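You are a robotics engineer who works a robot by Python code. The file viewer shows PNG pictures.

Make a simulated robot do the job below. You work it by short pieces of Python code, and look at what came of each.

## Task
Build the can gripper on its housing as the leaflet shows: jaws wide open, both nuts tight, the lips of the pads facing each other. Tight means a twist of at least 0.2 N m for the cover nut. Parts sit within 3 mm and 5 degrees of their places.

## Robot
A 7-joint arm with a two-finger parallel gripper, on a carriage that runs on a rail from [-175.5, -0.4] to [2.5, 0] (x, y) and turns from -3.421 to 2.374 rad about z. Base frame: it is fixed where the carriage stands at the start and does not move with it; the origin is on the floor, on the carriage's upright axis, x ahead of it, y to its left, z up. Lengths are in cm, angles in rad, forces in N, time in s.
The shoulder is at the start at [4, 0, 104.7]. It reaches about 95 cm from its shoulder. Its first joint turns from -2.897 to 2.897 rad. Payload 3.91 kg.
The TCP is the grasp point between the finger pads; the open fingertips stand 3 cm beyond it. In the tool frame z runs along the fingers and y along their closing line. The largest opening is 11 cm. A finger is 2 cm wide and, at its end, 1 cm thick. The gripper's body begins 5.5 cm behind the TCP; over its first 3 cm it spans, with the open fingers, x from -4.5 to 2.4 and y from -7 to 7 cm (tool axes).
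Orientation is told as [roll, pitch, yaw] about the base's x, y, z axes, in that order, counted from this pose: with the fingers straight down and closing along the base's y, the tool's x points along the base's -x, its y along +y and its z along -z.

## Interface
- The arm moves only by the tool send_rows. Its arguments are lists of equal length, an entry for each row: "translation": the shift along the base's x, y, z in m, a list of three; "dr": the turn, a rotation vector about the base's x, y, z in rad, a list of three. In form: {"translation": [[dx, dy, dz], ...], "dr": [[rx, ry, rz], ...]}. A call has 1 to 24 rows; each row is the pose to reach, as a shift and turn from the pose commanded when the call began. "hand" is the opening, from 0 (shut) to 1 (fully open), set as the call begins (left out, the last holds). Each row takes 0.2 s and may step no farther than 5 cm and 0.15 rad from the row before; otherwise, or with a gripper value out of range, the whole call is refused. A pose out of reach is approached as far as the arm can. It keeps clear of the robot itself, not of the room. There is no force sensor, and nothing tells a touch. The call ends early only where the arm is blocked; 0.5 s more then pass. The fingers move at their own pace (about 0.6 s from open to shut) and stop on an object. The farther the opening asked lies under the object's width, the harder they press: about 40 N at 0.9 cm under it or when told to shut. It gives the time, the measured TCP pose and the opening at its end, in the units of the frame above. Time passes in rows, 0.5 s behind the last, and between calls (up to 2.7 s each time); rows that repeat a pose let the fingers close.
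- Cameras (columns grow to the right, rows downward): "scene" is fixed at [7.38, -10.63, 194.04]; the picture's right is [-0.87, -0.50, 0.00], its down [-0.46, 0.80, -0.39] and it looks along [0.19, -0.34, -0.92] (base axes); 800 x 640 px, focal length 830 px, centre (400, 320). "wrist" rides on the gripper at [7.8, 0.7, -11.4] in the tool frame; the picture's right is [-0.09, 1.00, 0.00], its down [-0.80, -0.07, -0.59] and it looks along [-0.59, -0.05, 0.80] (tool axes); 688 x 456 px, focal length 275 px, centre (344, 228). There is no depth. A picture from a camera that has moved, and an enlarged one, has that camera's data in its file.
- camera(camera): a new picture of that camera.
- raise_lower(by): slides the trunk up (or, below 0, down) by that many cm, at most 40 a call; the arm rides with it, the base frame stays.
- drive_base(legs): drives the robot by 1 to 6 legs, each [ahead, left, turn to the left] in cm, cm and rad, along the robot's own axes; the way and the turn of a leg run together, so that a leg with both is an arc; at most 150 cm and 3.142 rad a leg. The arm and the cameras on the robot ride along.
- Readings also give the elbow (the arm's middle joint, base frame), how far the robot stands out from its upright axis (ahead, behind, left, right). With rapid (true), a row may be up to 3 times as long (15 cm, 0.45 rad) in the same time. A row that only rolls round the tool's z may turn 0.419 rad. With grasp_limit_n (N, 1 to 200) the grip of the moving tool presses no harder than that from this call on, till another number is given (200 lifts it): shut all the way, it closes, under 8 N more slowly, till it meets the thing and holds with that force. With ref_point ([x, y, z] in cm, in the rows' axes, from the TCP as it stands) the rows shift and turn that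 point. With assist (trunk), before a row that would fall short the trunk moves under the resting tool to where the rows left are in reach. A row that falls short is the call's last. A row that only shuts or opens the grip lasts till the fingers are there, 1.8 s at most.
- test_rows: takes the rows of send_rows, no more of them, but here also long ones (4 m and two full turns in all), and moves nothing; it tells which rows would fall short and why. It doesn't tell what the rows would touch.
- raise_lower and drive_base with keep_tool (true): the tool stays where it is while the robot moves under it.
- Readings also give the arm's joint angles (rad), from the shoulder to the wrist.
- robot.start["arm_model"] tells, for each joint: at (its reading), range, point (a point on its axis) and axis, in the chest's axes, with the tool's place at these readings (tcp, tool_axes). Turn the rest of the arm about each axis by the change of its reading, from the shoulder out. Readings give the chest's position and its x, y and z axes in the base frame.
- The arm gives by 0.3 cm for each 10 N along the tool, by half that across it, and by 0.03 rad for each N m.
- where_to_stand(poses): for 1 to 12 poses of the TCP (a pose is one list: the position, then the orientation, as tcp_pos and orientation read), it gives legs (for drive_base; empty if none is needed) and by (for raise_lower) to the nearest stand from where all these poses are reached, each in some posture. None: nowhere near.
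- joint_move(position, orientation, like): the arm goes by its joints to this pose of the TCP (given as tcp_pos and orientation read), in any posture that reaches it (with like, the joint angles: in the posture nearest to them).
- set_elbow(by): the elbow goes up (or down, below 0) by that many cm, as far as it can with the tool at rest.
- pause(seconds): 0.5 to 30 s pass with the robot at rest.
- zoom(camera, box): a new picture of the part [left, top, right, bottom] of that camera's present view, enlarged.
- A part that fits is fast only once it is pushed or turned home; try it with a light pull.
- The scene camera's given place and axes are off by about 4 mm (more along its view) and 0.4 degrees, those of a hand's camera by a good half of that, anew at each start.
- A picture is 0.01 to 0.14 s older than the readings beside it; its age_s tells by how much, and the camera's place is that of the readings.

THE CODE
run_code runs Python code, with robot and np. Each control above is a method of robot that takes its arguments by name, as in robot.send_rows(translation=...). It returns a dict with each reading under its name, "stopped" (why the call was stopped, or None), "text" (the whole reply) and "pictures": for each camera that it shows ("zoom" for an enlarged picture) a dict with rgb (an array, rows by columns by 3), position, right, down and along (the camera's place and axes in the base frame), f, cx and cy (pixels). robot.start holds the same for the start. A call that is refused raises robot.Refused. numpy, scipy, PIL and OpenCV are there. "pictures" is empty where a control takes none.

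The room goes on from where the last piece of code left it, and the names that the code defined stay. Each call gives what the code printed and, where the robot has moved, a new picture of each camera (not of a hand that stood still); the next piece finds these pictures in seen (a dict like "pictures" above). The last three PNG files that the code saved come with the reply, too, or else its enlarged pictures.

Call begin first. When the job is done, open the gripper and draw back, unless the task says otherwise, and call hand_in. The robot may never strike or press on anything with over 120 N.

Request:
begin()

```text
The code runs in /workdir/runs/start0.
time_s: 0.0
tcp_pos: [-31.93, -22.85, 118.24]
orientation: [0.001, 0.0, 0.001]
finger_gap: 11.01
joint angles: [0.627, -0.281, -1.712, 1.702, -0.283, 1.405, -2.295]
elbow: [-7.06, 3.35, 141.23]
trunk travel left (down, up): [-49.2, 9.8]
robot x, y, heading: [-0.04, -0.19, 0.001]
stands out: [23.5, 196.5, 22.0, 29.9]
chest position: [-0.04, 0.07, 104.82]
chest axes: [[1.0, 0.0, 0.0], [0.0, 1.0, 0.0], [0.0, 0.0, 1.0]]
at 0 s; pictures: scene, wrist
```

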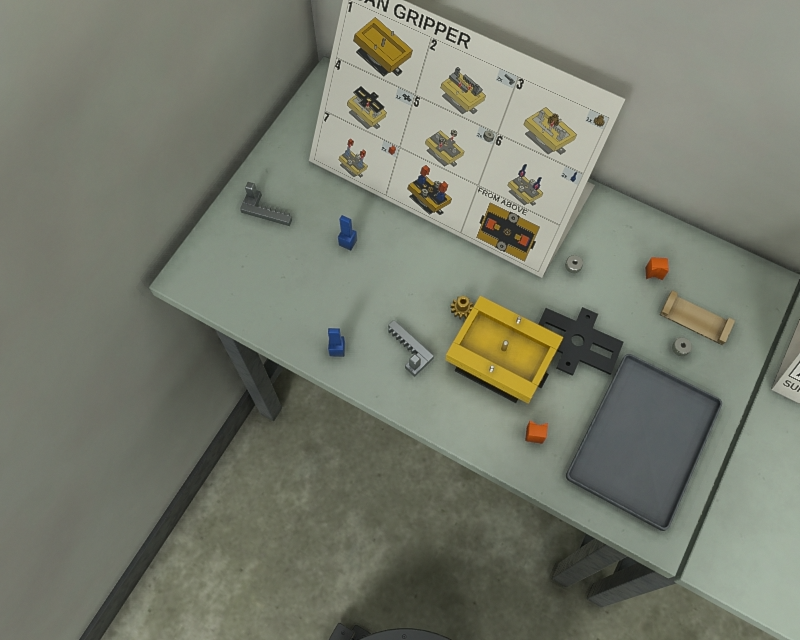

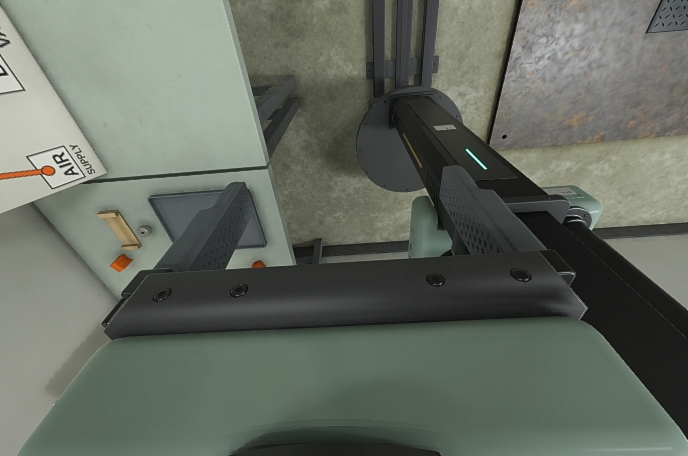

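```python
from PIL import Image
import json
print({k:v for k,v in robot.start.items() if k not in ('pictures',)})
def zs(box,name,cam='scene'):
    r=robot.zoom(camera=cam,box=box)
    p=r['pictures']['zoom']
    Image.fromarray(p['rgb']).save(name)
    return p
p=zs([300,0,630,280],'a.png'); print(p['rgb'].shape, {k:v for k,v in p.items() if k!='rgb'})
zs([430,240,740,460],'b.png');
zs([220,160,460,400],'c.png');
```

```text
{'stopped': None, 'text': 'time_s: 0.0\ntcp_pos: [-31.93, -22.85, 118.24]\norientation: [0.001, 0.0, 0.001]\nfinger_gap: 11.01\njoint angles: [0.627, -0.281, -1.712, 1.702, -0.283, 1.405, -2.295]\nelbow: [-7.06, 3.35, 141.23]\ntrunk travel left (down, up): [-49.2, 9.8]\nrobot x, y, heading: [-0.04, -0.19, 0.001]\nstands out: [23.5, 196.5, 22.0, 29.9]\nchest position: [-0.04, 0.07, 104.82]\nchest axes: [[1.0, 0.0, 0.0], [0.0, 1.0, 0.0], [0.0, 0.0, 1.0]]', 'time_s': 0.0, 'tcp_pos': [-31.93, -22.85, 118.24], 'orientation': [0.001, 0.0, 0.001], 'finger_gap': 11.01, 'joint angles': [0.627, -0.281, -1.712, 1.702, -0.283, 1.405, -2.295], 'elbow': [-7.06, 3.35, 141.23], 'trunk travel left (down, up)': [-49.2, 9.8], 'robot x, y, heading': [-0.04, -0.19, 0.001], 'stands out': [23.5, 196.5, 22.0, 29.9], 'chest position': [-0.04, 0.07, 104.82], 'chest axes': [[1.0, 0.0, 0.0], [0.0, 1.0, 0.0], [0.0, 0.0, 1.0]], 'arm_model': {'at': [0.62588, -0.2817, -1.71199, 1.70257, -0.28292, 1.40482, -2.29581], 'range': [[-2.86234, 2.86234], [-1.46608, 2.05949], [-2.56563, 2.56563], [0.03491, 2.56563], [-2.86234, 2.86234], [-2.00713, 2.00713], [-3.00197, 3.00197]], 'point': [[4.0, 0.0, -16.0], [4.0, 0.0, 0.0], [1.43, 1.86, 10.95], [-7.17, 3.46, 36.35], [-15.89, -4.8, 38.03], [-31.9, -22.87, 34.0], [-31.9, -22.87, 27.0]], 'axis': [[0.0, 0.0, -1.0], [0.5859, 0.8104, 0.0], [-0.2253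, 0.1629, 0.9606], [0.6883, -0.6712, 0.2752], [-0.654, -0.7383, -0.165], [0.7485, -0.6631, -0.0002], [-0.0002, 0.0, -1.0]], 'slides': [False, False, False, False, False, False, False], 'tcp': [-31.9, -22.87, 13.5], 'tool_axes': [[-1.0, -0.0001, 0.0002], [-0.0001, 1.0, 0.0], [-0.0002, 0.0, -1.0]]}}
(640, 800, 3) {'position': array([  7.38, -10.63, 194.04]), 'right': array([-0.8676, -0.4972,  0.    ]), 'down': array([-0.458 ,  0.7992, -0.3893]), 'along': array([ 0.1936, -0.3377, -0.9211]), 'f': 1897.3, 'cx': 251.4, 'cy': 731.4, 'age_s': 0.05}
at 0 s; pictures: a.png, b.png, c.png
```

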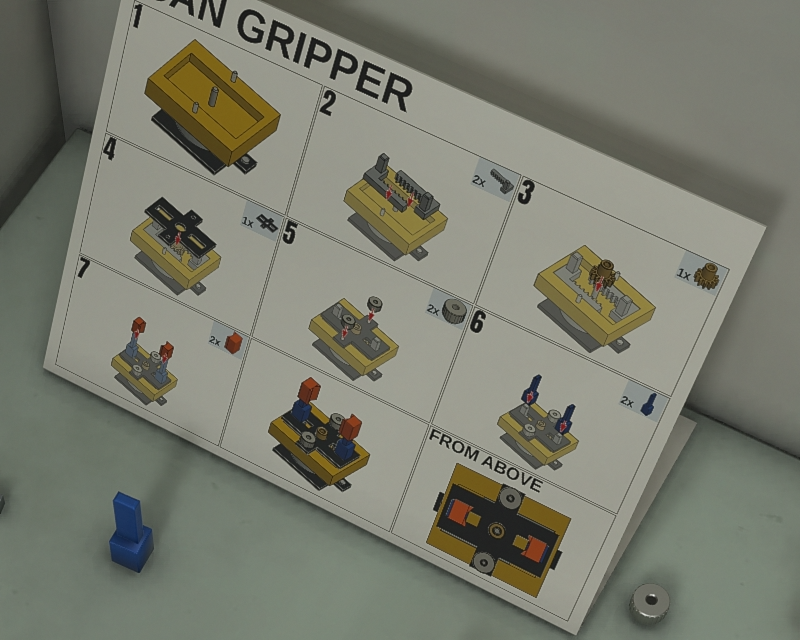

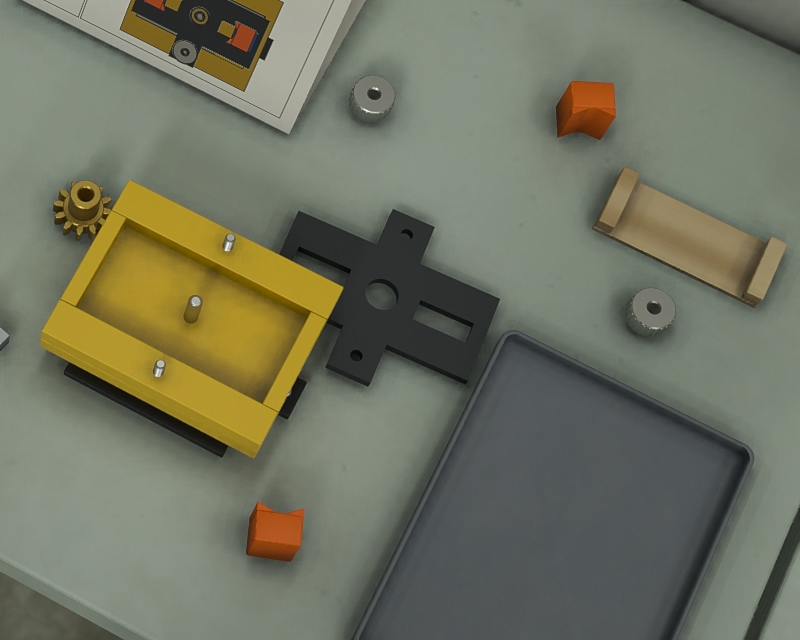

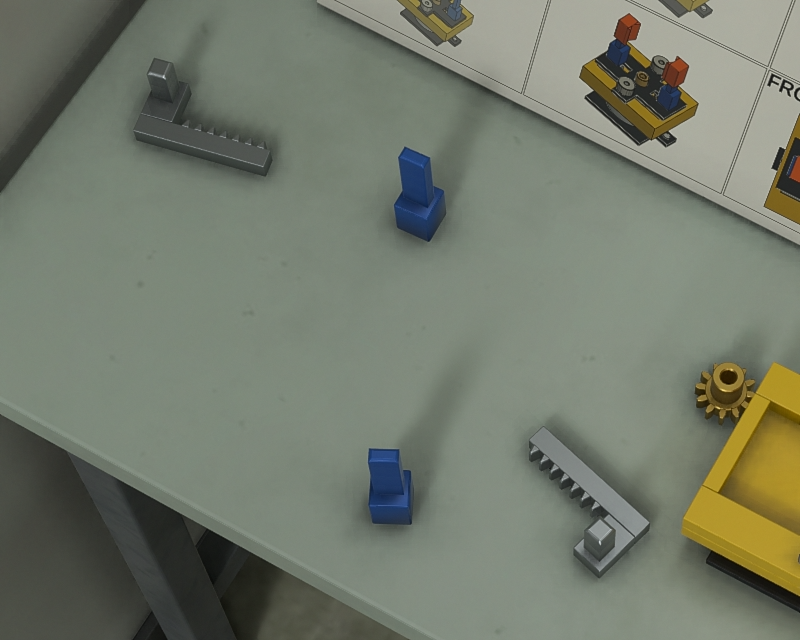

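```python
zs([425,45,530,129],'a.png');
zs([510,85,615,169],'b.png');
zs([465,190,560,266],'c.png');
```

```text
at 0 s; pictures: a.png, b.png, c.png
```

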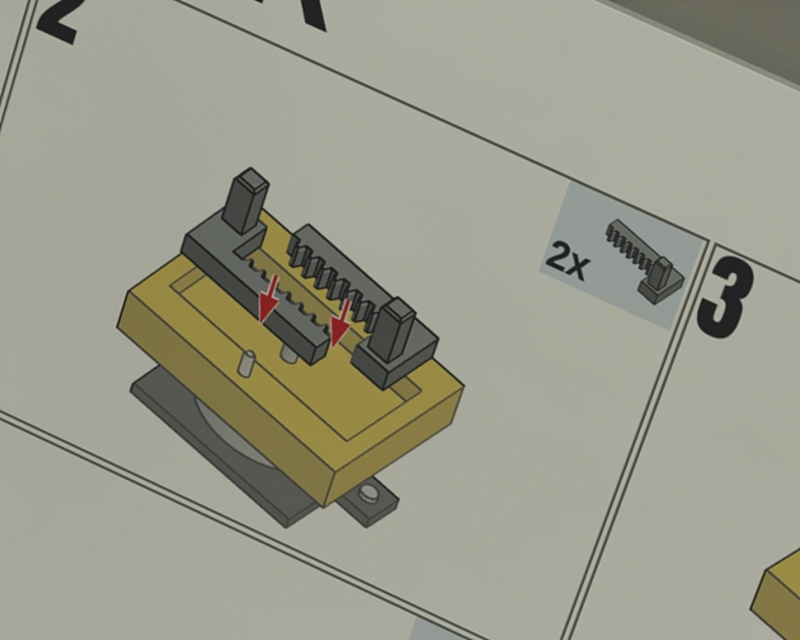

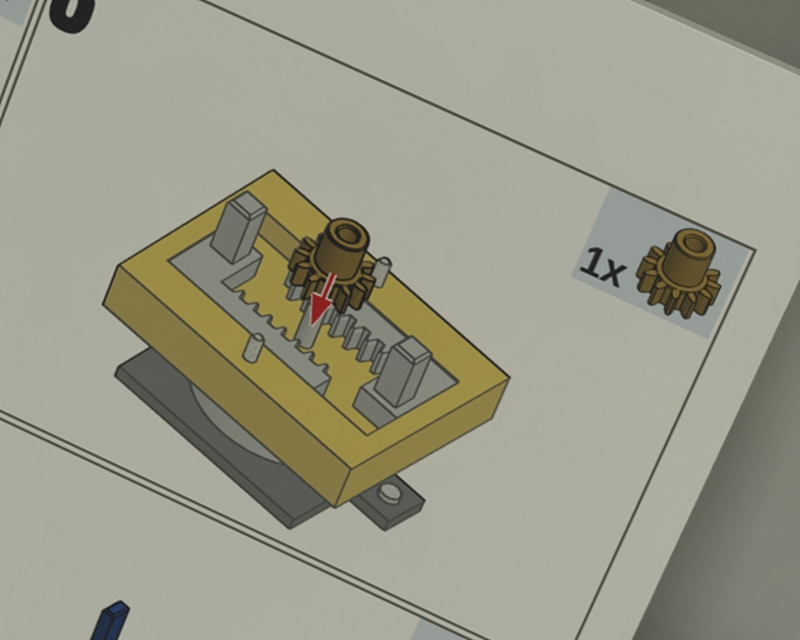

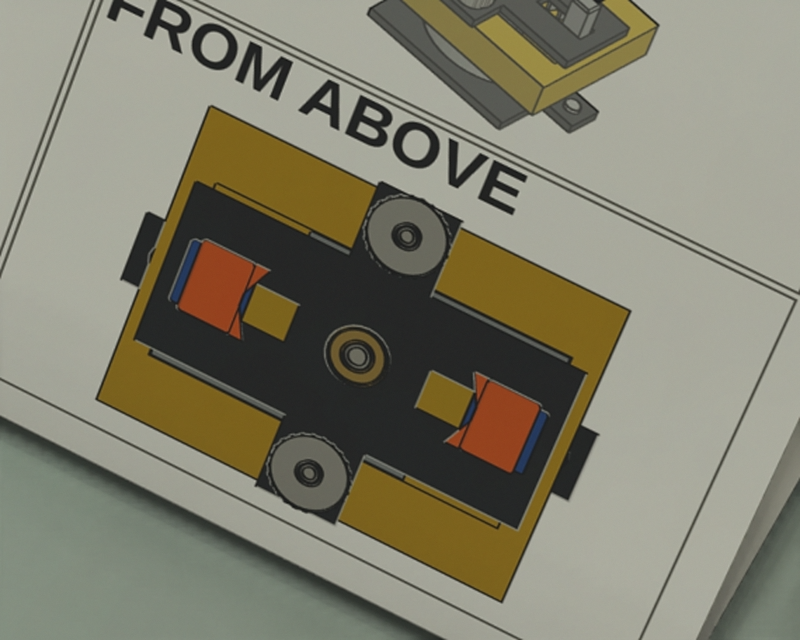

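```python
zs([330,65,425,141],'a.png');
zs([385,150,480,226],'b.png');
zs([490,145,590,225],'c.png');
```

```text
at 0 s; pictures: a.png, b.png, c.png
```

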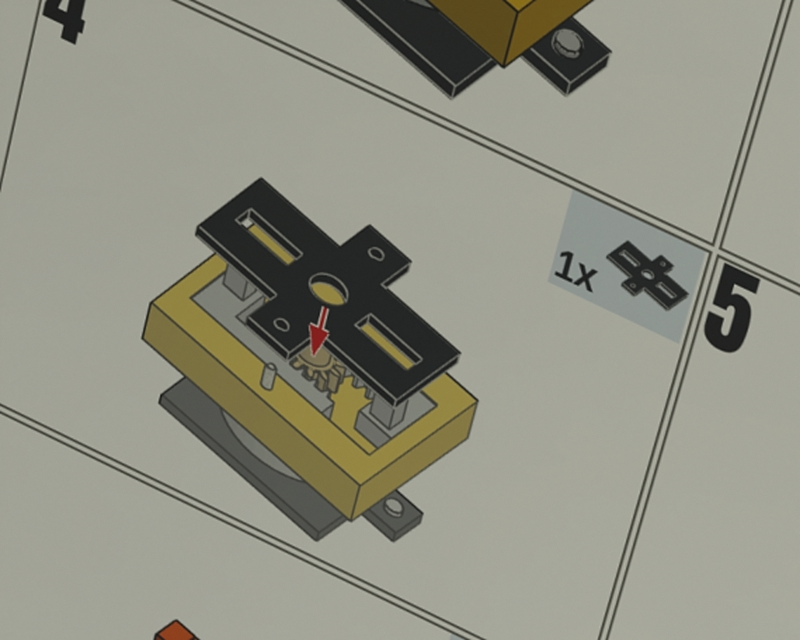

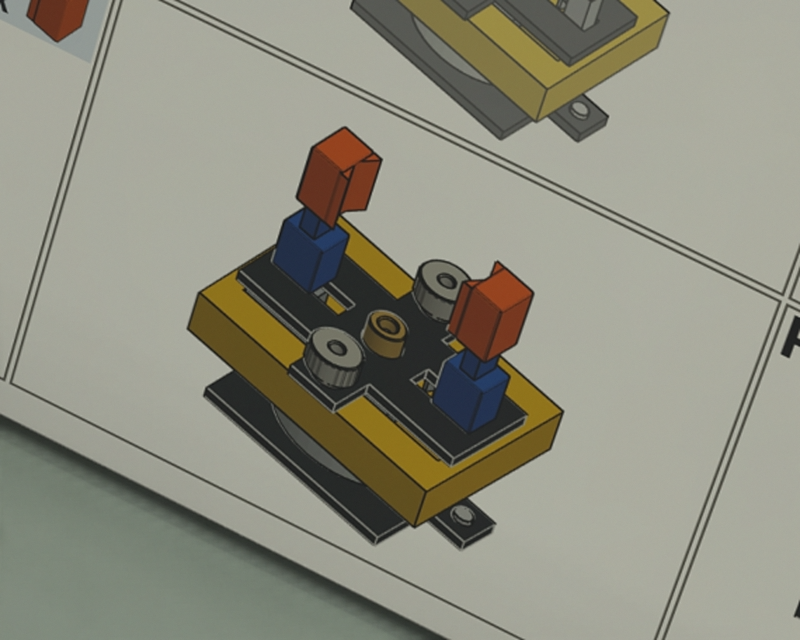

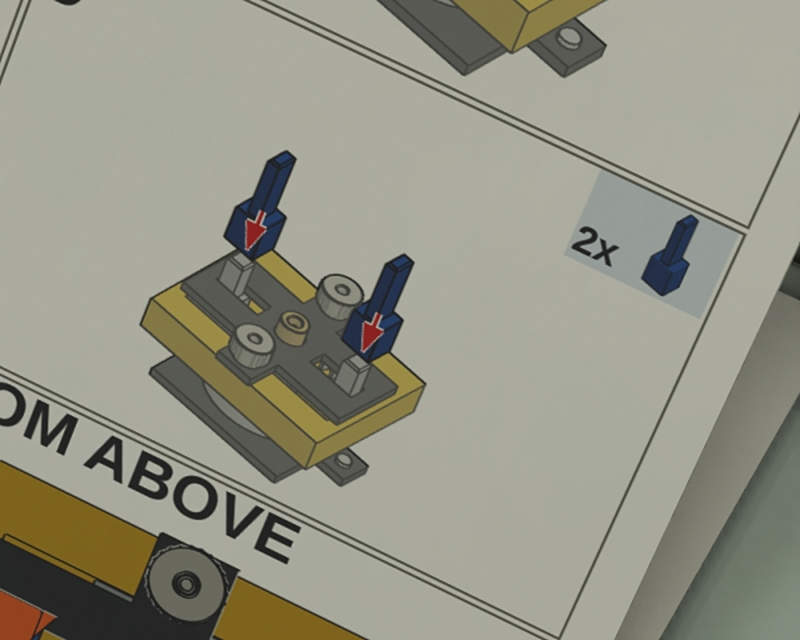

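```python
zs([315,115,410,191],'a.png');
zs([410,105,505,181],'b.png');
zs([335,0,435,80],'c.png');
```

```text
at 0 s; pictures: a.png, b.png, c.png
```

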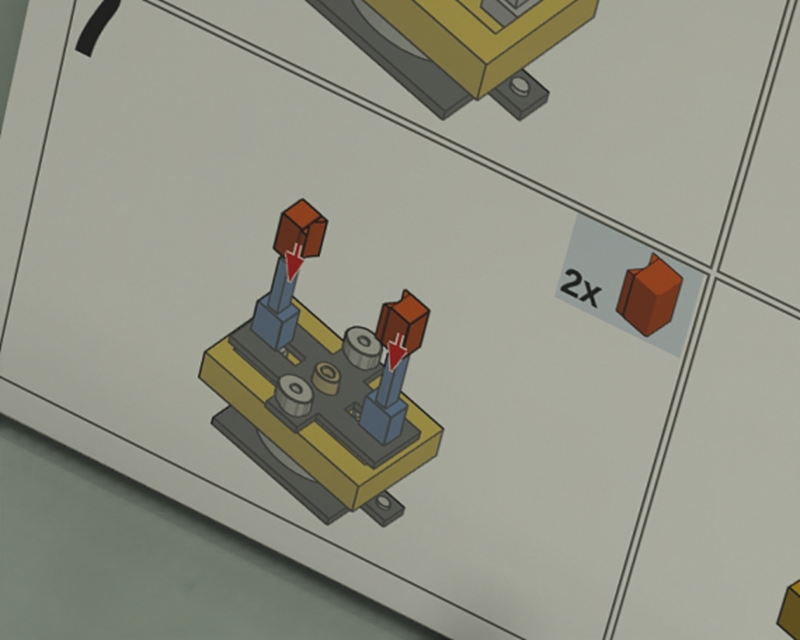

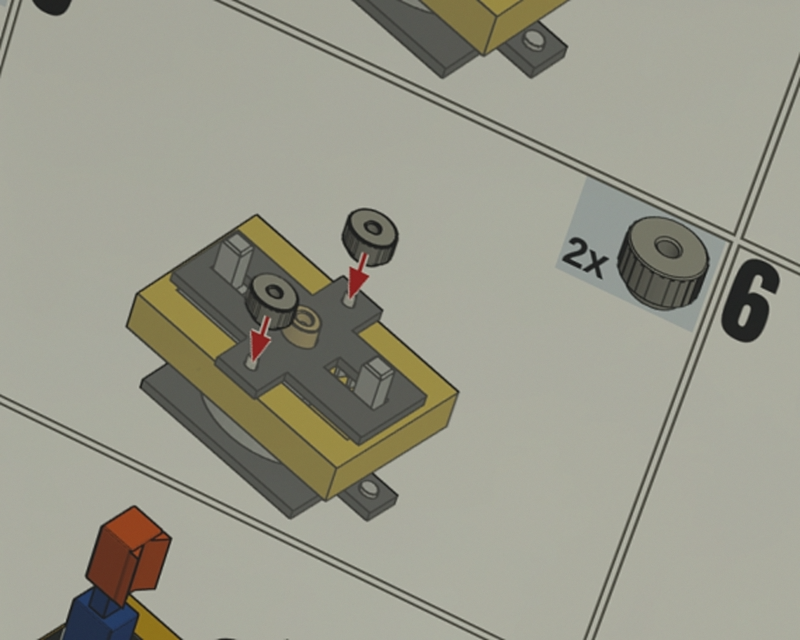

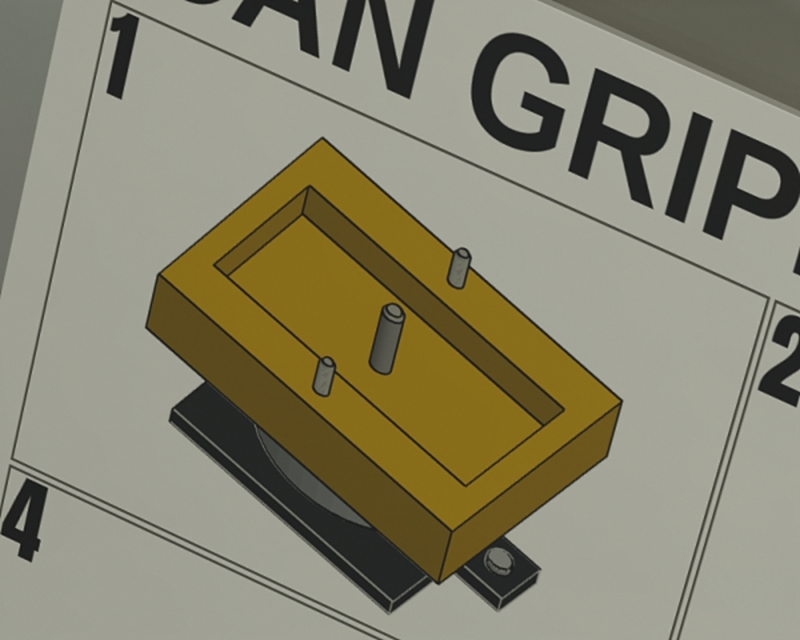

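```python
S0=robot.start['pictures']['scene']
Z={}
Z['house']=zs([435,285,585,405],'a.png');
Z['cover']=zs([520,290,653,396],'b.png');
Z['rack1']=zs([345,300,478,406],'c.png');
```

```text
at 0 s; pictures: a.png, b.png, c.png
```

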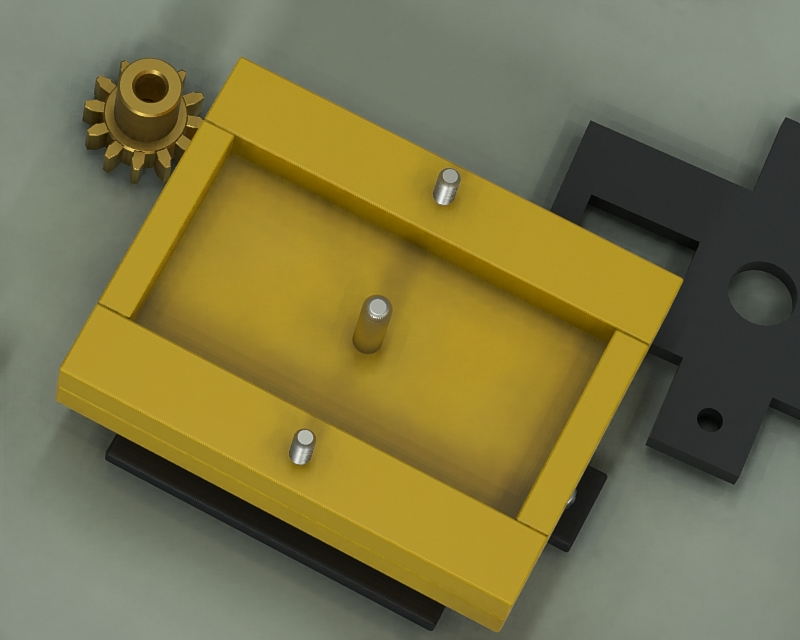

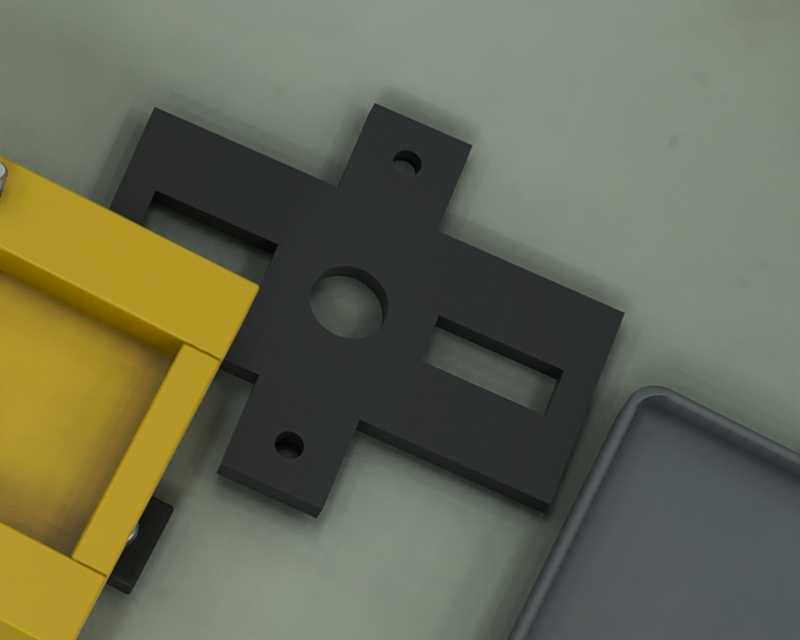

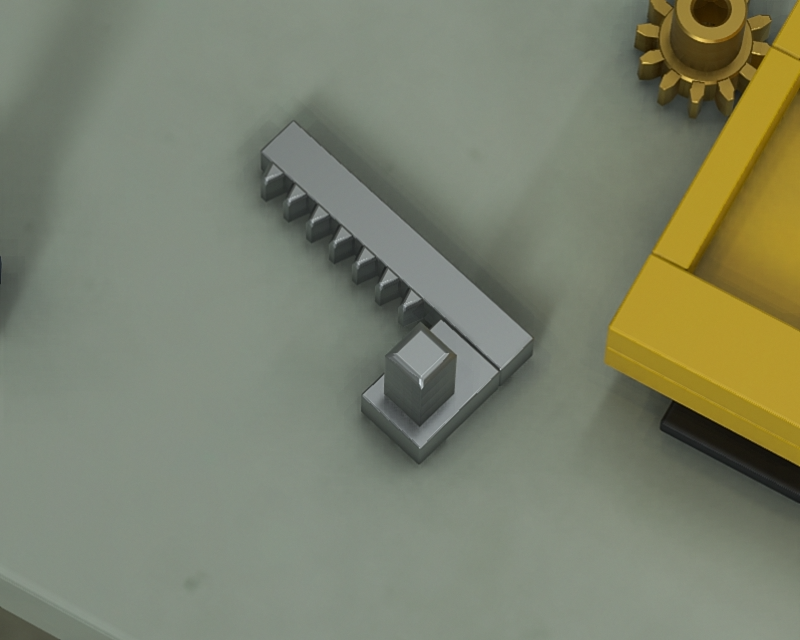

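```python
Z['rack2']=zs([230,165,363,271],'a.png');
Z['pad2']=zs([555,230,705,350],'b.png');
Z['pad1']=zs([470,380,603,486],'c.png');
```

```text
at 0 s; pictures: a.png, b.png, c.png
```

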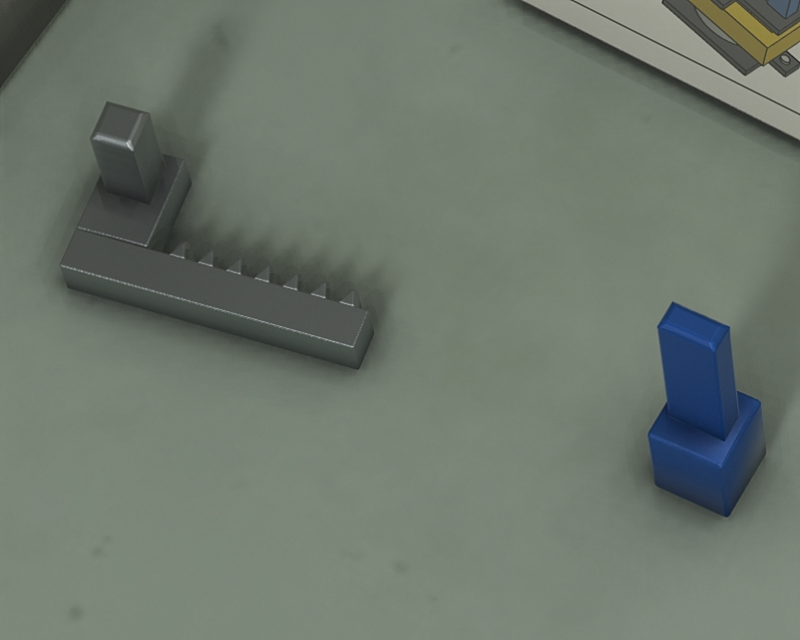

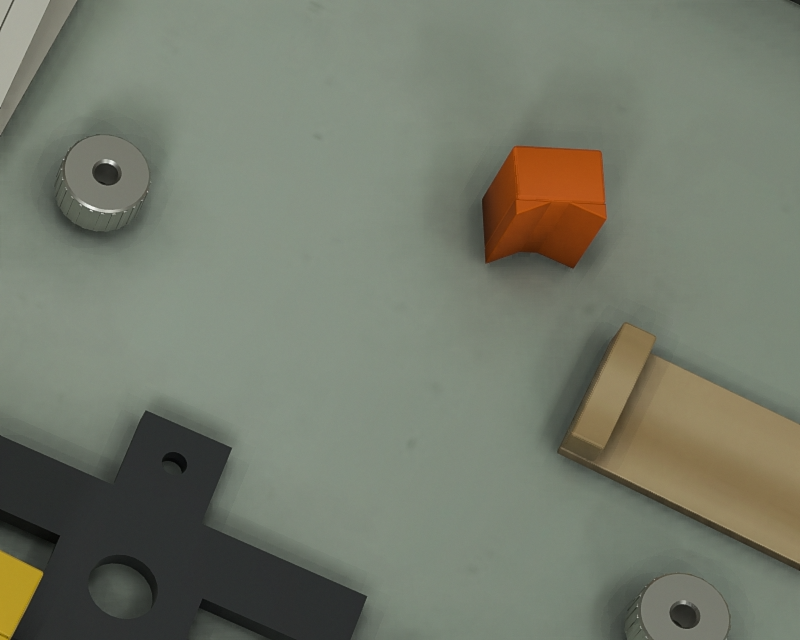

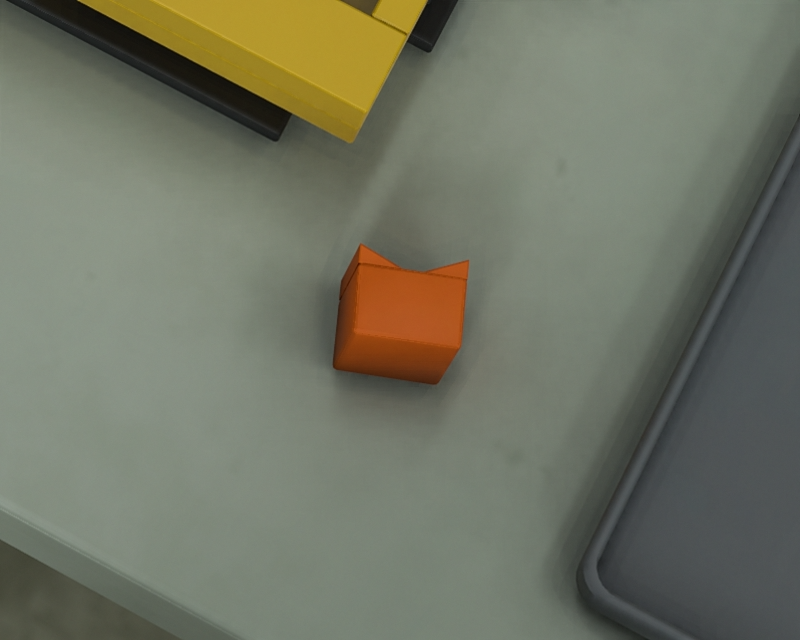

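```python
from scipy.spatial.transform import Rotation as Rot
import cv2
def ray(p,u,v):
    d=np.array(p['along'])+np.array(p['right'])*(u-p['cx'])/p['f']+np.array(p['down'])*(v-p['cy'])/p['f']
    return np.array(p['position'],float), d/np.linalg.norm(d)
def onz(p,u,v,z):
    o,d=ray(p,u,v); return o+d*(z-o[2])/d[2]
def proj(p,X):
    d=np.array(X,float)-np.array(p['position'])
    zc=d@np.array(p['along'])
    return np.stack([p['cx']+p['f']*(d@np.array(p['right']))/zc, p['cy']+p['f']*(d@np.array(p['down']))/zc],-1)
def tri(obs):
    A=np.zeros((3,3));b=np.zeros(3)
    for p,u,v in obs:
        o,d=ray(p,u,v);M=np.eye(3)-np.outer(d,d);A+=M;b+=M@o
    X=np.linalg.solve(A,b)
    return X,[np.round(proj(p,X)-[u,v],1) for p,u,v in obs]
W0=robot.start['pictures']['wrist']
print({k:v for k,v in W0.items() if k!='rgb'})
print(tri([(S0,682.5,345),(W0,144,231)]))
print(tri([(S0,657,268),(W0,121,263)]))
print(tri([(S0,678,580),(W0,268,167)]))
for n,(u,v) in dict(house=(505,345),gear=(461,302),rack1=(415,360),rack2=(250,187),f1=(336,335),f2=(346,220),pad1=(537,432),pad2=(657,266),nut1=(574,262),nut2=(682,345),cover=(578,340),l1=(310,160),l2=(542,276),t1=(150,288),t2=(678,580)).items():
    print(n,onz(S0,u,v,75).round(1))
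```

```text
{'position': array([-39.47, -22.27, 129.61]), 'right': array([ 8.700e-02,  9.962e-01, -1.000e-04]), 'down': array([ 0.8011, -0.0699,  0.5943]), 'along': array([ 0.5921, -0.0518, -0.8042]), 'f': 274.8, 'cx': 344.0, 'cy': 228.0, 'age_s': 0.022}
(array([ -6.71575771, -69.3385043 ,  81.05086243]), [array([ 1.2, -0.9]), array([1.2, 0. ])])
(array([  1.40711351, -78.74520645,  81.88809999]), [array([ 2. , -1.3]), array([ 1.9, -0. ])])
(array([-18.88590591, -38.52027861,  80.24000625]), [array([ 0.8, -1.1]), array([ 1., -0.])])
house [ 16.3 -58.7  75. ]
gear [ 25.6 -61.7  75. ]
rack1 [ 27.1 -49.7  75. ]
rack2 [ 66.1 -62.7  75. ]
f1 [ 39.7 -47.2  75. ]
f2 [ 48.9 -65.3  75. ]
pad1 [  6.  -48.8  75. ]
pad2 [  1.4 -82.9  75. ]
nut1 [ 13.2 -76.9  75. ]
nut2 [ -7.3 -72.2  75. ]
cover [  6.9 -65.   75. ]
l1 [ 60.3 -72.2  75. ]
l2 [ 16.6 -72.1  75. ]
t1 [ 69.5 -39.4  75. ]
t2 [-20.1 -39.6  75. ]
at 0 s; pictures: none, as the robot has not moved
```

```python
import time
AM=robot.start['arm_model']
def fk(q,chest=np.array([-0.04,0.07,104.82])):
    T=np.eye(4)
    pts=[]
    for i in range(7):
        a=np.array(AM['axis'][i]);a=a/np.linalg.norm(a);p=np.array(AM['point'][i])
        pts.append((T@np.r_[p,1])[:3]+chest)
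        R=Rot.from_rotvec(a*(q[i]-AM['at'][i])).as_matrix()
        Ti=np.eye(4);Ti[:3,:3]=R;Ti[:3,3]=p-R@p
        T=T@Ti
    return (T@np.r_[AM['tcp'],1])[:3]+chest, T[:3,:3]@np.array(AM['tool_axes']).T, pts
R0=np.diag([-1.,1,-1])
def Rof(o): return Rot.from_euler('xyz',o).as_matrix()@R0
def oof(R): return Rot.from_matrix(R@R0.T).as_euler('xyz')
from scipy.optimize import least_squares
def ik(pos,o,q0,chest=np.array([-0.04,0.07,104.82])):
    Rt=Rof(o)
    def f(q):
        p,R,_=fk(q,chest)
        return np.r_[p-pos,30*Rot.from_matrix(R@Rt.T).as_rotvec(),0.3*q[2]]
    rg=np.array(AM['range'])
    s=least_squares(f,np.clip(q0,rg[:,0]+.01,rg[:,1]-.01),bounds=(rg[:,0],rg[:,1]))
    return s.x,s.cost
print(fk(np.zeros(7))[0].round(1),np.round(fk(np.zeros(7))[2],1))
for pos in ([16,-55,110],[16,-55,90],[62,-60,83],[0,-80,83],[6,-46,83]):
  for yaw in (-np.pi/2,0,-np.pi):
    q,c=ik(np.array(pos),[0,0,yaw],[1.3,0.6,0,1.5,0,1,0])
    print(pos,round(yaw,2),q.round(2),round(c,4),fk(q)[2][3].round(0))
```

```text
[3.900e+00 1.000e-01 1.993e+02] [[4.000e+00 1.000e-01 8.880e+01]
 [4.000e+00 1.000e-01 1.048e+02]
 [4.000e+00 1.000e-01 1.162e+02]
 [7.700e+00 1.000e-01 1.428e+02]
 [4.000e+00 1.000e-01 1.543e+02]
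 [3.900e+00 1.000e-01 1.788e+02]
 [3.900e+00 1.000e-01 1.858e+02]]
[16, -55, 110] -1.57 [ 1.36  0.48 -0.    1.38  0.    1.29  0.22] 0.0 [  8. -20. 137.]
[16, -55, 110] 0 [ 1.36  0.48  0.    1.38  0.    1.29 -1.36] 0.0 [  8. -20. 137.]
[16, -55, 110] -3.14 [ 1.36  0.48 -0.    1.38  0.    1.29  1.79] 0.0 [  8. -20. 137.]
[16, -55, 90] -1.57 [ 1.36  0.69 -0.    1.61  0.    0.84  0.22] 0.0 [ 10. -26. 132.]
[16, -55, 90] 0 [ 1.36  0.69  0.    1.61  0.    0.84 -1.36] 0.0 [ 10. -26. 132.]
[16, -55, 90] -3.14 [ 1.36  0.69 -0.    1.61  0.    0.84  1.79] 0.0 [ 10. -26. 132.]
[62, -60, 83] -1.57 [ 0.81  1.49  0.05  0.2  -0.05  1.31  0.77] 28.6523 [ 30. -27. 104.]
[62, -60, 83] 0 [ 0.81  1.49  0.05  0.2  -0.05  1.31 -0.8 ] 28.6527 [ 30. -27. 104.]
[62, -60, 83] -3.14 [ 0.8   1.49 -0.01  0.2   0.01  1.31  2.34] 28.676 [ 30. -27. 104.]
[0, -80, 83] -1.57 [ 1.62  1.49 -0.    0.2   0.    1.36 -0.05] 11.4575 [  2. -38. 104.]
[0, -80, 83] 0 [ 1.62  1.49  0.03  0.2  -0.03  1.36 -1.62] 11.4686 [  2. -38. 104.]
[0, -80, 83] -3.14 [ 1.62  1.49  0.    0.2  -0.    1.36  1.52] 11.4676 [  2. -38. 104.]
[6, -46, 83] -1.57 [ 1.53  0.63 -0.    2.01  0.    0.5   0.04] 0.0 [  5. -25. 133.]
[6, -46, 83] 0 [ 1.53  0.63  0.    2.01  0.    0.5  -1.53] 0.0 [  5. -25. 133.]
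[6, -46, 83] -3.14 [ 1.53  0.63 -0.    2.01  0.    0.5   1.62] 0.0 [  5. -25. 133.]
at 0 s; pictures: none, as the robot has not moved
```

```python
q,c=ik(np.array([14,-42,118]),[0,0,-np.pi/2],[1.3,0.6,0,1.5,0,1,0]);print(q.round(2))
r=robot.joint_move(position=[14,-42,118],orientation=[0,0,-np.pi/2],like=q.tolist())
print(r['text'])
```

```text
[ 1.34  0.09 -0.    1.69  0.    1.36  0.23]
time_s: 3.5
tcp_pos: [14.02, -42.09, 117.97]
orientation: [0.001, 0.0, -1.574]
finger_gap: 11.01
joint angles: [1.3, 0.089, -0.042, 1.689, 0.007, 1.361, 0.23]
elbow: [5.86, -6.98, 142.23]
trunk travel left (down, up): [-49.2, 9.8]
robot x, y, heading: [-0.04, -0.19, 0.001]
stands out: [23.5, 196.5, 22.0, 46.7]
chest position: [-0.06, 0.06, 104.83]
chest axes: [[1.0, 0.0, 0.0002], [0.0, 1.0, 0.0001], [-0.0002, -0.0001, 1.0]]
at 3 s; pictures: scene, wrist
```

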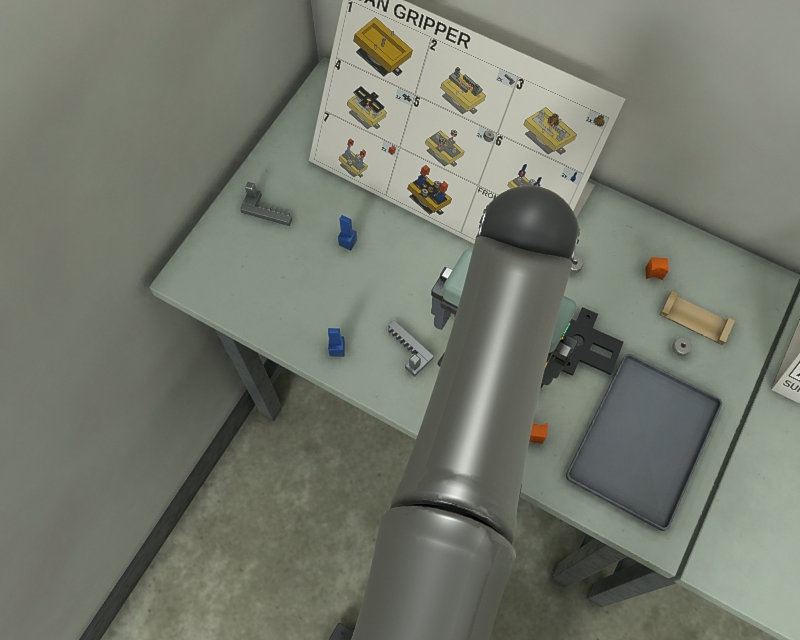

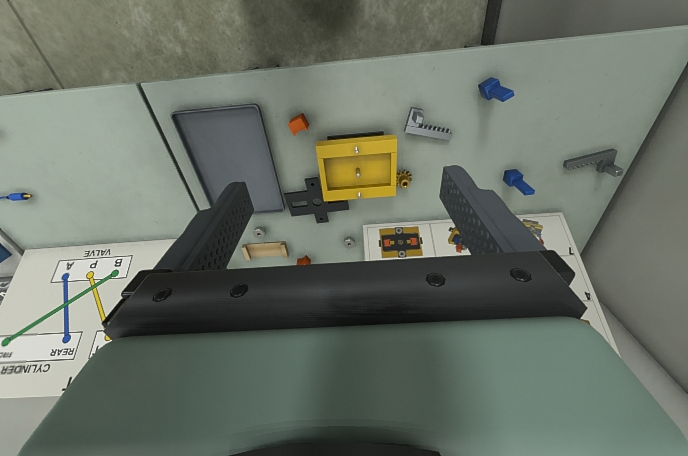

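```python
r=robot.drive_base(legs=[[2.4,0,0],[0,0,-1.2]],keep_tool=True)
print(r['text'])
```

```text
time_s: 14.4
tcp_pos: [12.82, -42.35, 118.04]
orientation: [0.0, 0.004, -1.601]
finger_gap: 11.01
joint angles: [0.595, -0.002, 0.482, 1.794, 0.002, 1.353, 0.26]
elbow: [4.56, -7.53, 142.72]
trunk travel left (down, up): [-49.2, 9.8]
robot x, y, heading: [2.71, -0.02, -1.225]
stands out: [48.2, 77.8, 23.8, 191.3]
chest position: [2.38, -0.02, 104.71]
chest axes: [[0.3379, -0.9412, 0.0], [0.9412, 0.3379, 0.0], [0.0, 0.0, 1.0]]
at 14 s; pictures: scene, wrist
```

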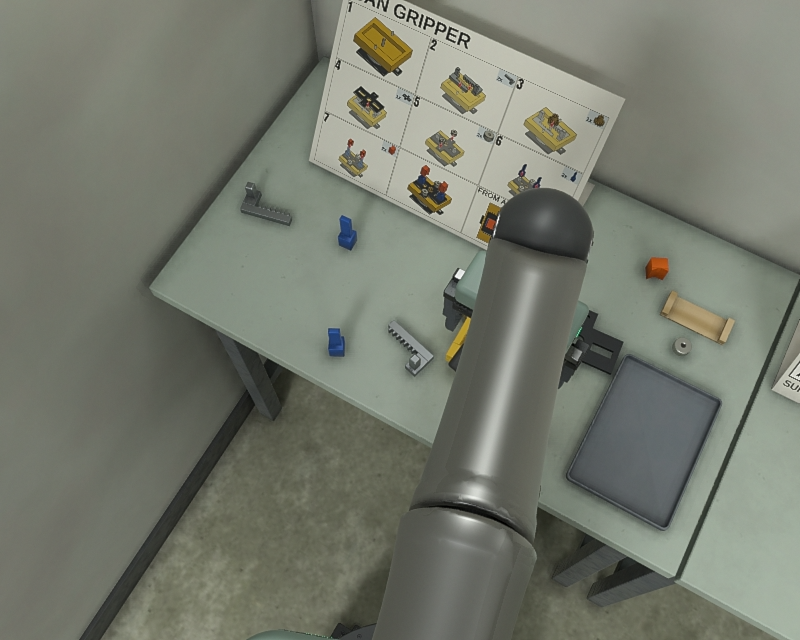

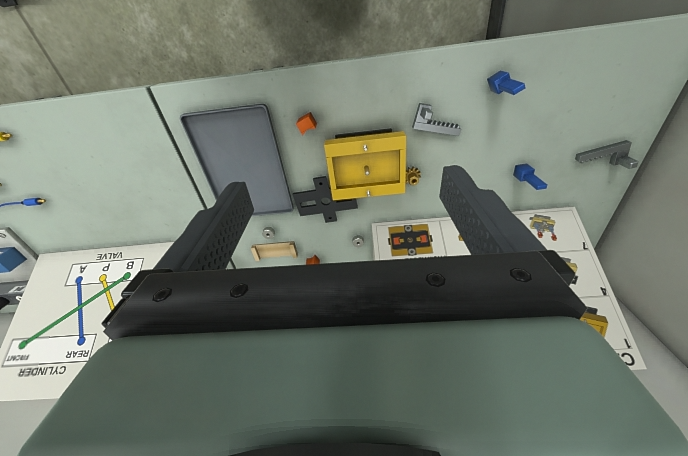

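```python
class St: pass
st=St()
def upd(r):
    st.r=r; st.p=np.array(r['tcp_pos'],float); st.R=Rof(r['orientation']); st.gap=r['finger_gap']; st.q=np.array(r['joint angles'])
def sync():
    st.cp=st.p.copy(); st.cR=st.R.copy()
upd(r); sync()
def Ry(yaw): return Rof([0,0,yaw])
def rep(tag=''):
    print(tag,'tcp',st.p.round(2),'o',oof(st.R).round(3),'gap',st.gap,'| cmd',st.cp.round(2),oof(st.cR).round(3),'t',st.r['time_s'])
def send(poses,hand=None,**kw):
    # poses: list of (p,R) absolute in the commanded frame
    out=None
    while poses:
        ch=poses[:24];poses=poses[24:]
        tr=[((p-st.cp)/100).tolist() for p,R in ch]
        dr=[Rot.from_matrix(R@st.cR.T).as_rotvec().tolist() for p,R in ch]
        a=dict(translation=tr,dr=dr,**kw)
        if hand is not None: a['hand']=float(hand)
        out=robot.send_rows(**a); upd(out)
        if out['stopped']:
            print('STOPPED',out['stopped']); print(out['text']); sync(); return out
        st.cp,st.cR=ch[-1][0].copy(),ch[-1][1].copy()
    return out
def interp(p0,R0_,p1,R1,step=3.0,astep=0.12):
    rv=Rot.from_matrix(R1@R0_.T).as_rotvec()
    n=max(1,int(np.ceil(np.linalg.norm(p1-p0)/step-1e-9)),int(np.ceil(np.linalg.norm(rv)/astep-1e-9)))
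    return [(p0+(p1-p0)*k/n,Rot.from_rotvec(rv*k/n).as_matrix()@R0_) for k in range(1,n+1)]
def go(p=None,R=None,hand=None,step=3.0,astep=0.12,hold=0,**kw):
    p=st.cp.copy() if p is None else np.array(p,float)
    if R is None: R=st.cR.copy()
    elif np.isscalar(R): R=Ry(R)
    poses=interp(st.cp,st.cR,p,R,step,astep)+[(p,R)]*hold
    return send(poses,hand,**kw)
def rel(d,**kw): return go(st.cp+np.array(d,float),**kw)
def grip(cm,n=3,**kw): return send([(st.cp.copy(),st.cR.copy())]*n,hand=np.clip(cm/11.0,0,1),**kw)
def cam(c='wrist'):
    return robot.camera(camera=c)['pictures'][c]
def zoomat(X,w=115,name=None,c='wrist',base=None):
    p=base or cam(c)
    u,v=proj(p,X); H,W=p['rgb'].shape[:2]; h=w*H/W
    l=np.clip(u-w/2,0,W-w);t=np.clip(v-h/2,0,H-h)
    z=robot.zoom(camera=c,box=[int(round(l)),int(round(t)),int(round(l+w)),int(round(t+h))])['pictures']['zoom']
    z['tp']=st.p.copy();z['tR']=st.R.copy();z['cam']=c
    if name: Image.fromarray(z['rgb']).save(name)
    return z
W1=seen['wrist']
print(tri([(Z['house'],378,307),(W1,367,174)]))
print(tri([(Z['house'],243,59),(W1,405,193.5)]))
r=go([15.4,-52,104],-np.pi/2,hold=1);rep()
V={}
V['h0']=zoomat([15.4,-54.5,88],200,'a.png');print({k:v for k,v in V['h0'].items() if k!='rgb'},V['h0']['rgb'].shape)
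```

```text
(array([ 15.09431779, -51.67171684,  93.43280892]), [array([-2.7, -4.2]), array([-0.8, -0.4])])
(array([ 21.23649785, -57.20064007,  90.52431839]), [array([3.6, 0.6]), array([ 0.6, -0.3])])
 tcp [ 15.3  -52.06 103.89] o [ 0.002  0.003 -1.572] gap 11.01 | cmd [ 15.4 -52.  104. ] [ 0.     0.    -1.571] t 16.2
{'position': array([ 16.15, -44.41, 115.34]), 'right': array([ 0.9958, -0.0915,  0.0016]), 'down': array([-0.0747, -0.8032,  0.5909]), 'along': array([-0.0528, -0.5886, -0.8067]), 'f': 942.1, 'cx': 340.6, 'cy': 497.1, 'age_s': 0.035, 'tp': array([ 15.3 , -52.06, 103.89]), 'tR': array([[ 0.00120367,  0.99999727,  0.00200361],
       [ 0.99999478, -0.00120967,  0.00299758],
       [ 0.003     ,  0.00199999, -0.9999935 ]]), 'cam': 'wrist'} (456, 688, 3)
at 16 s; pictures: scene, wrist, a.png
```

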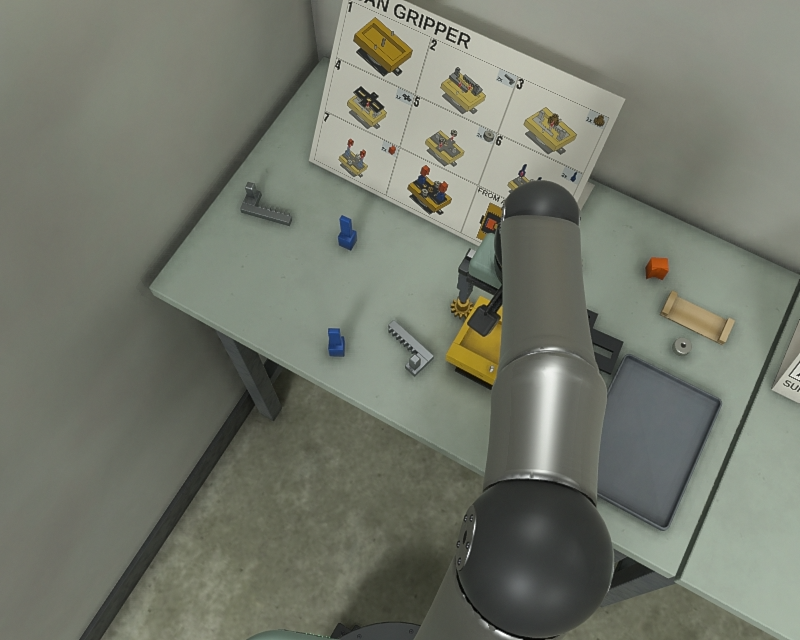

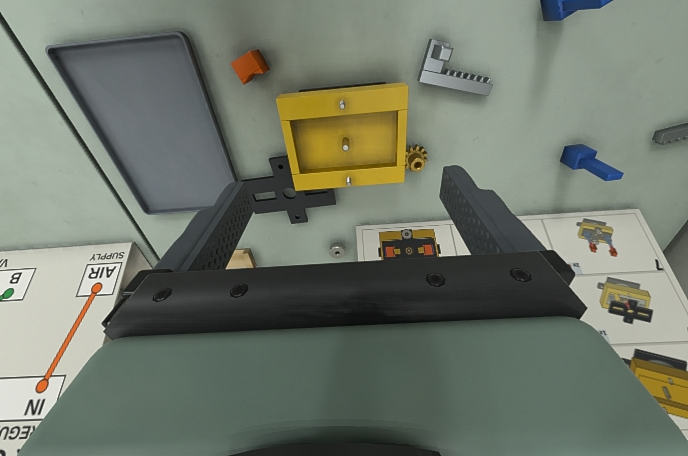

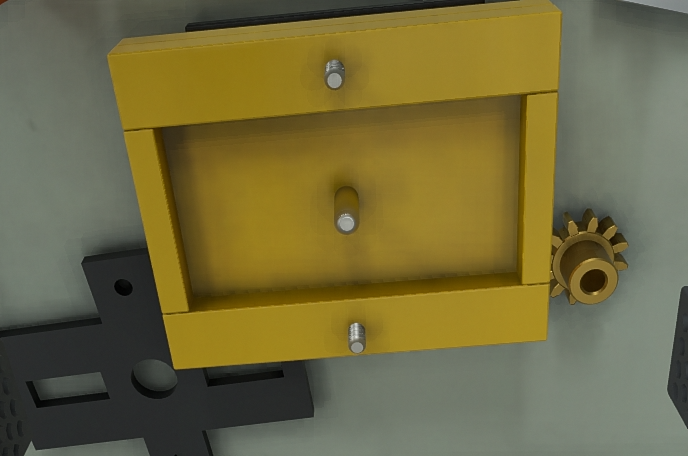

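```python
H=Z['house'];h=V['h0']
for n,a,b in [('pin',(378,307),(345.5,222)),('sN',(305,438),(334.5,78.5)),('sF',(450,176),(357.5,345.5)),('cFL',(243,58),(547,340)),('cFR',(683,280),(175,369)),('cNL',(60,369),(561,13)),('cNR',(509,604),(108,54)),('gear',(150,85),(594,281)),('covhole',(709,419),(123.5,287))]:
    X,e=tri([(H,*a),(h,*b)]);print(n,X.round(2),e)
```

```text
pin [ 15.46 -54.76  86.19] [array([ 5.9, -5. ]), array([ 2. , -6.6])]
sN [ 15.52 -50.91  84.94] [array([ 4.6, -0.4]), array([ 3.2, -2.9])]
sF [ 15.42 -57.56  89.33] [array([-0.5, -5.7]), array([-2.8, -4.1])]
cFL [ 21.27 -57.55  90.03] [array([ 7.1, -1.6]), array([ 5. , -4.6])]
cFR [  8.99 -59.37  86.29] [array([ 1.5, -7.1]), array([-2. , -5.3])]
cNL [ 22.49 -50.18  82.67] [array([-2.5, -2.6]), array([-2.9, -0.8])]
cNR [  8.89 -49.53  85.03] [array([ 5.4, -2.9]), array([ 2.3, -5.3])]
gear [ 24.14 -58.82  83.09] [array([ 6. , -7.2]), array([ 1.5, -7.3])]
covhole [  6.66 -58.12  81.72] [array([ 3.1, -5.9]), array([-0.6, -5. ])]
at 16 s; pictures: none, as the robot has not moved
```

```python
HC=np.array([15.4,-54.3,87.0])
V['h0']['full']=cam()
def view(name,p,R,X=HC,w=200,fn=None):
    go(p,R,hold=2); rep(name)
    f=cam(); z=zoomat(X,w,fn,base=f); z['full']=f; V[name]=z; return z
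view('h1',[11,-54,102],0.0,fn='a.png',w=220)
view('h2',[20,-54,102],-np.pi/2-0.001,fn='b.png',w=220)
view('h3',[20,-54,102],-np.pi+0.001,fn='c.png',w=220);
```

```text
h1 tcp [ 11.04 -54.07 101.95] o [-0.003 -0.003 -0.002] gap 11.01 | cmd [ 11. -54. 102.] [0. 0. 0.] t 19.6
h2 tcp [ 20.08 -53.99 101.98] o [-0.003  0.    -1.567] gap 11.01 | cmd [ 20. -54. 102.] [ 0.     0.    -1.572] t 22.9
h3 tcp [ 20.04 -53.97 101.92] o [-2.000e-03 -3.000e-03 -3.139e+00] gap 11.01 | cmd [ 20. -54. 102.] [ 0.     0.    -3.141] t 26.4
at 26 s; pictures: scene, wrist, a.png, b.png, c.png
```

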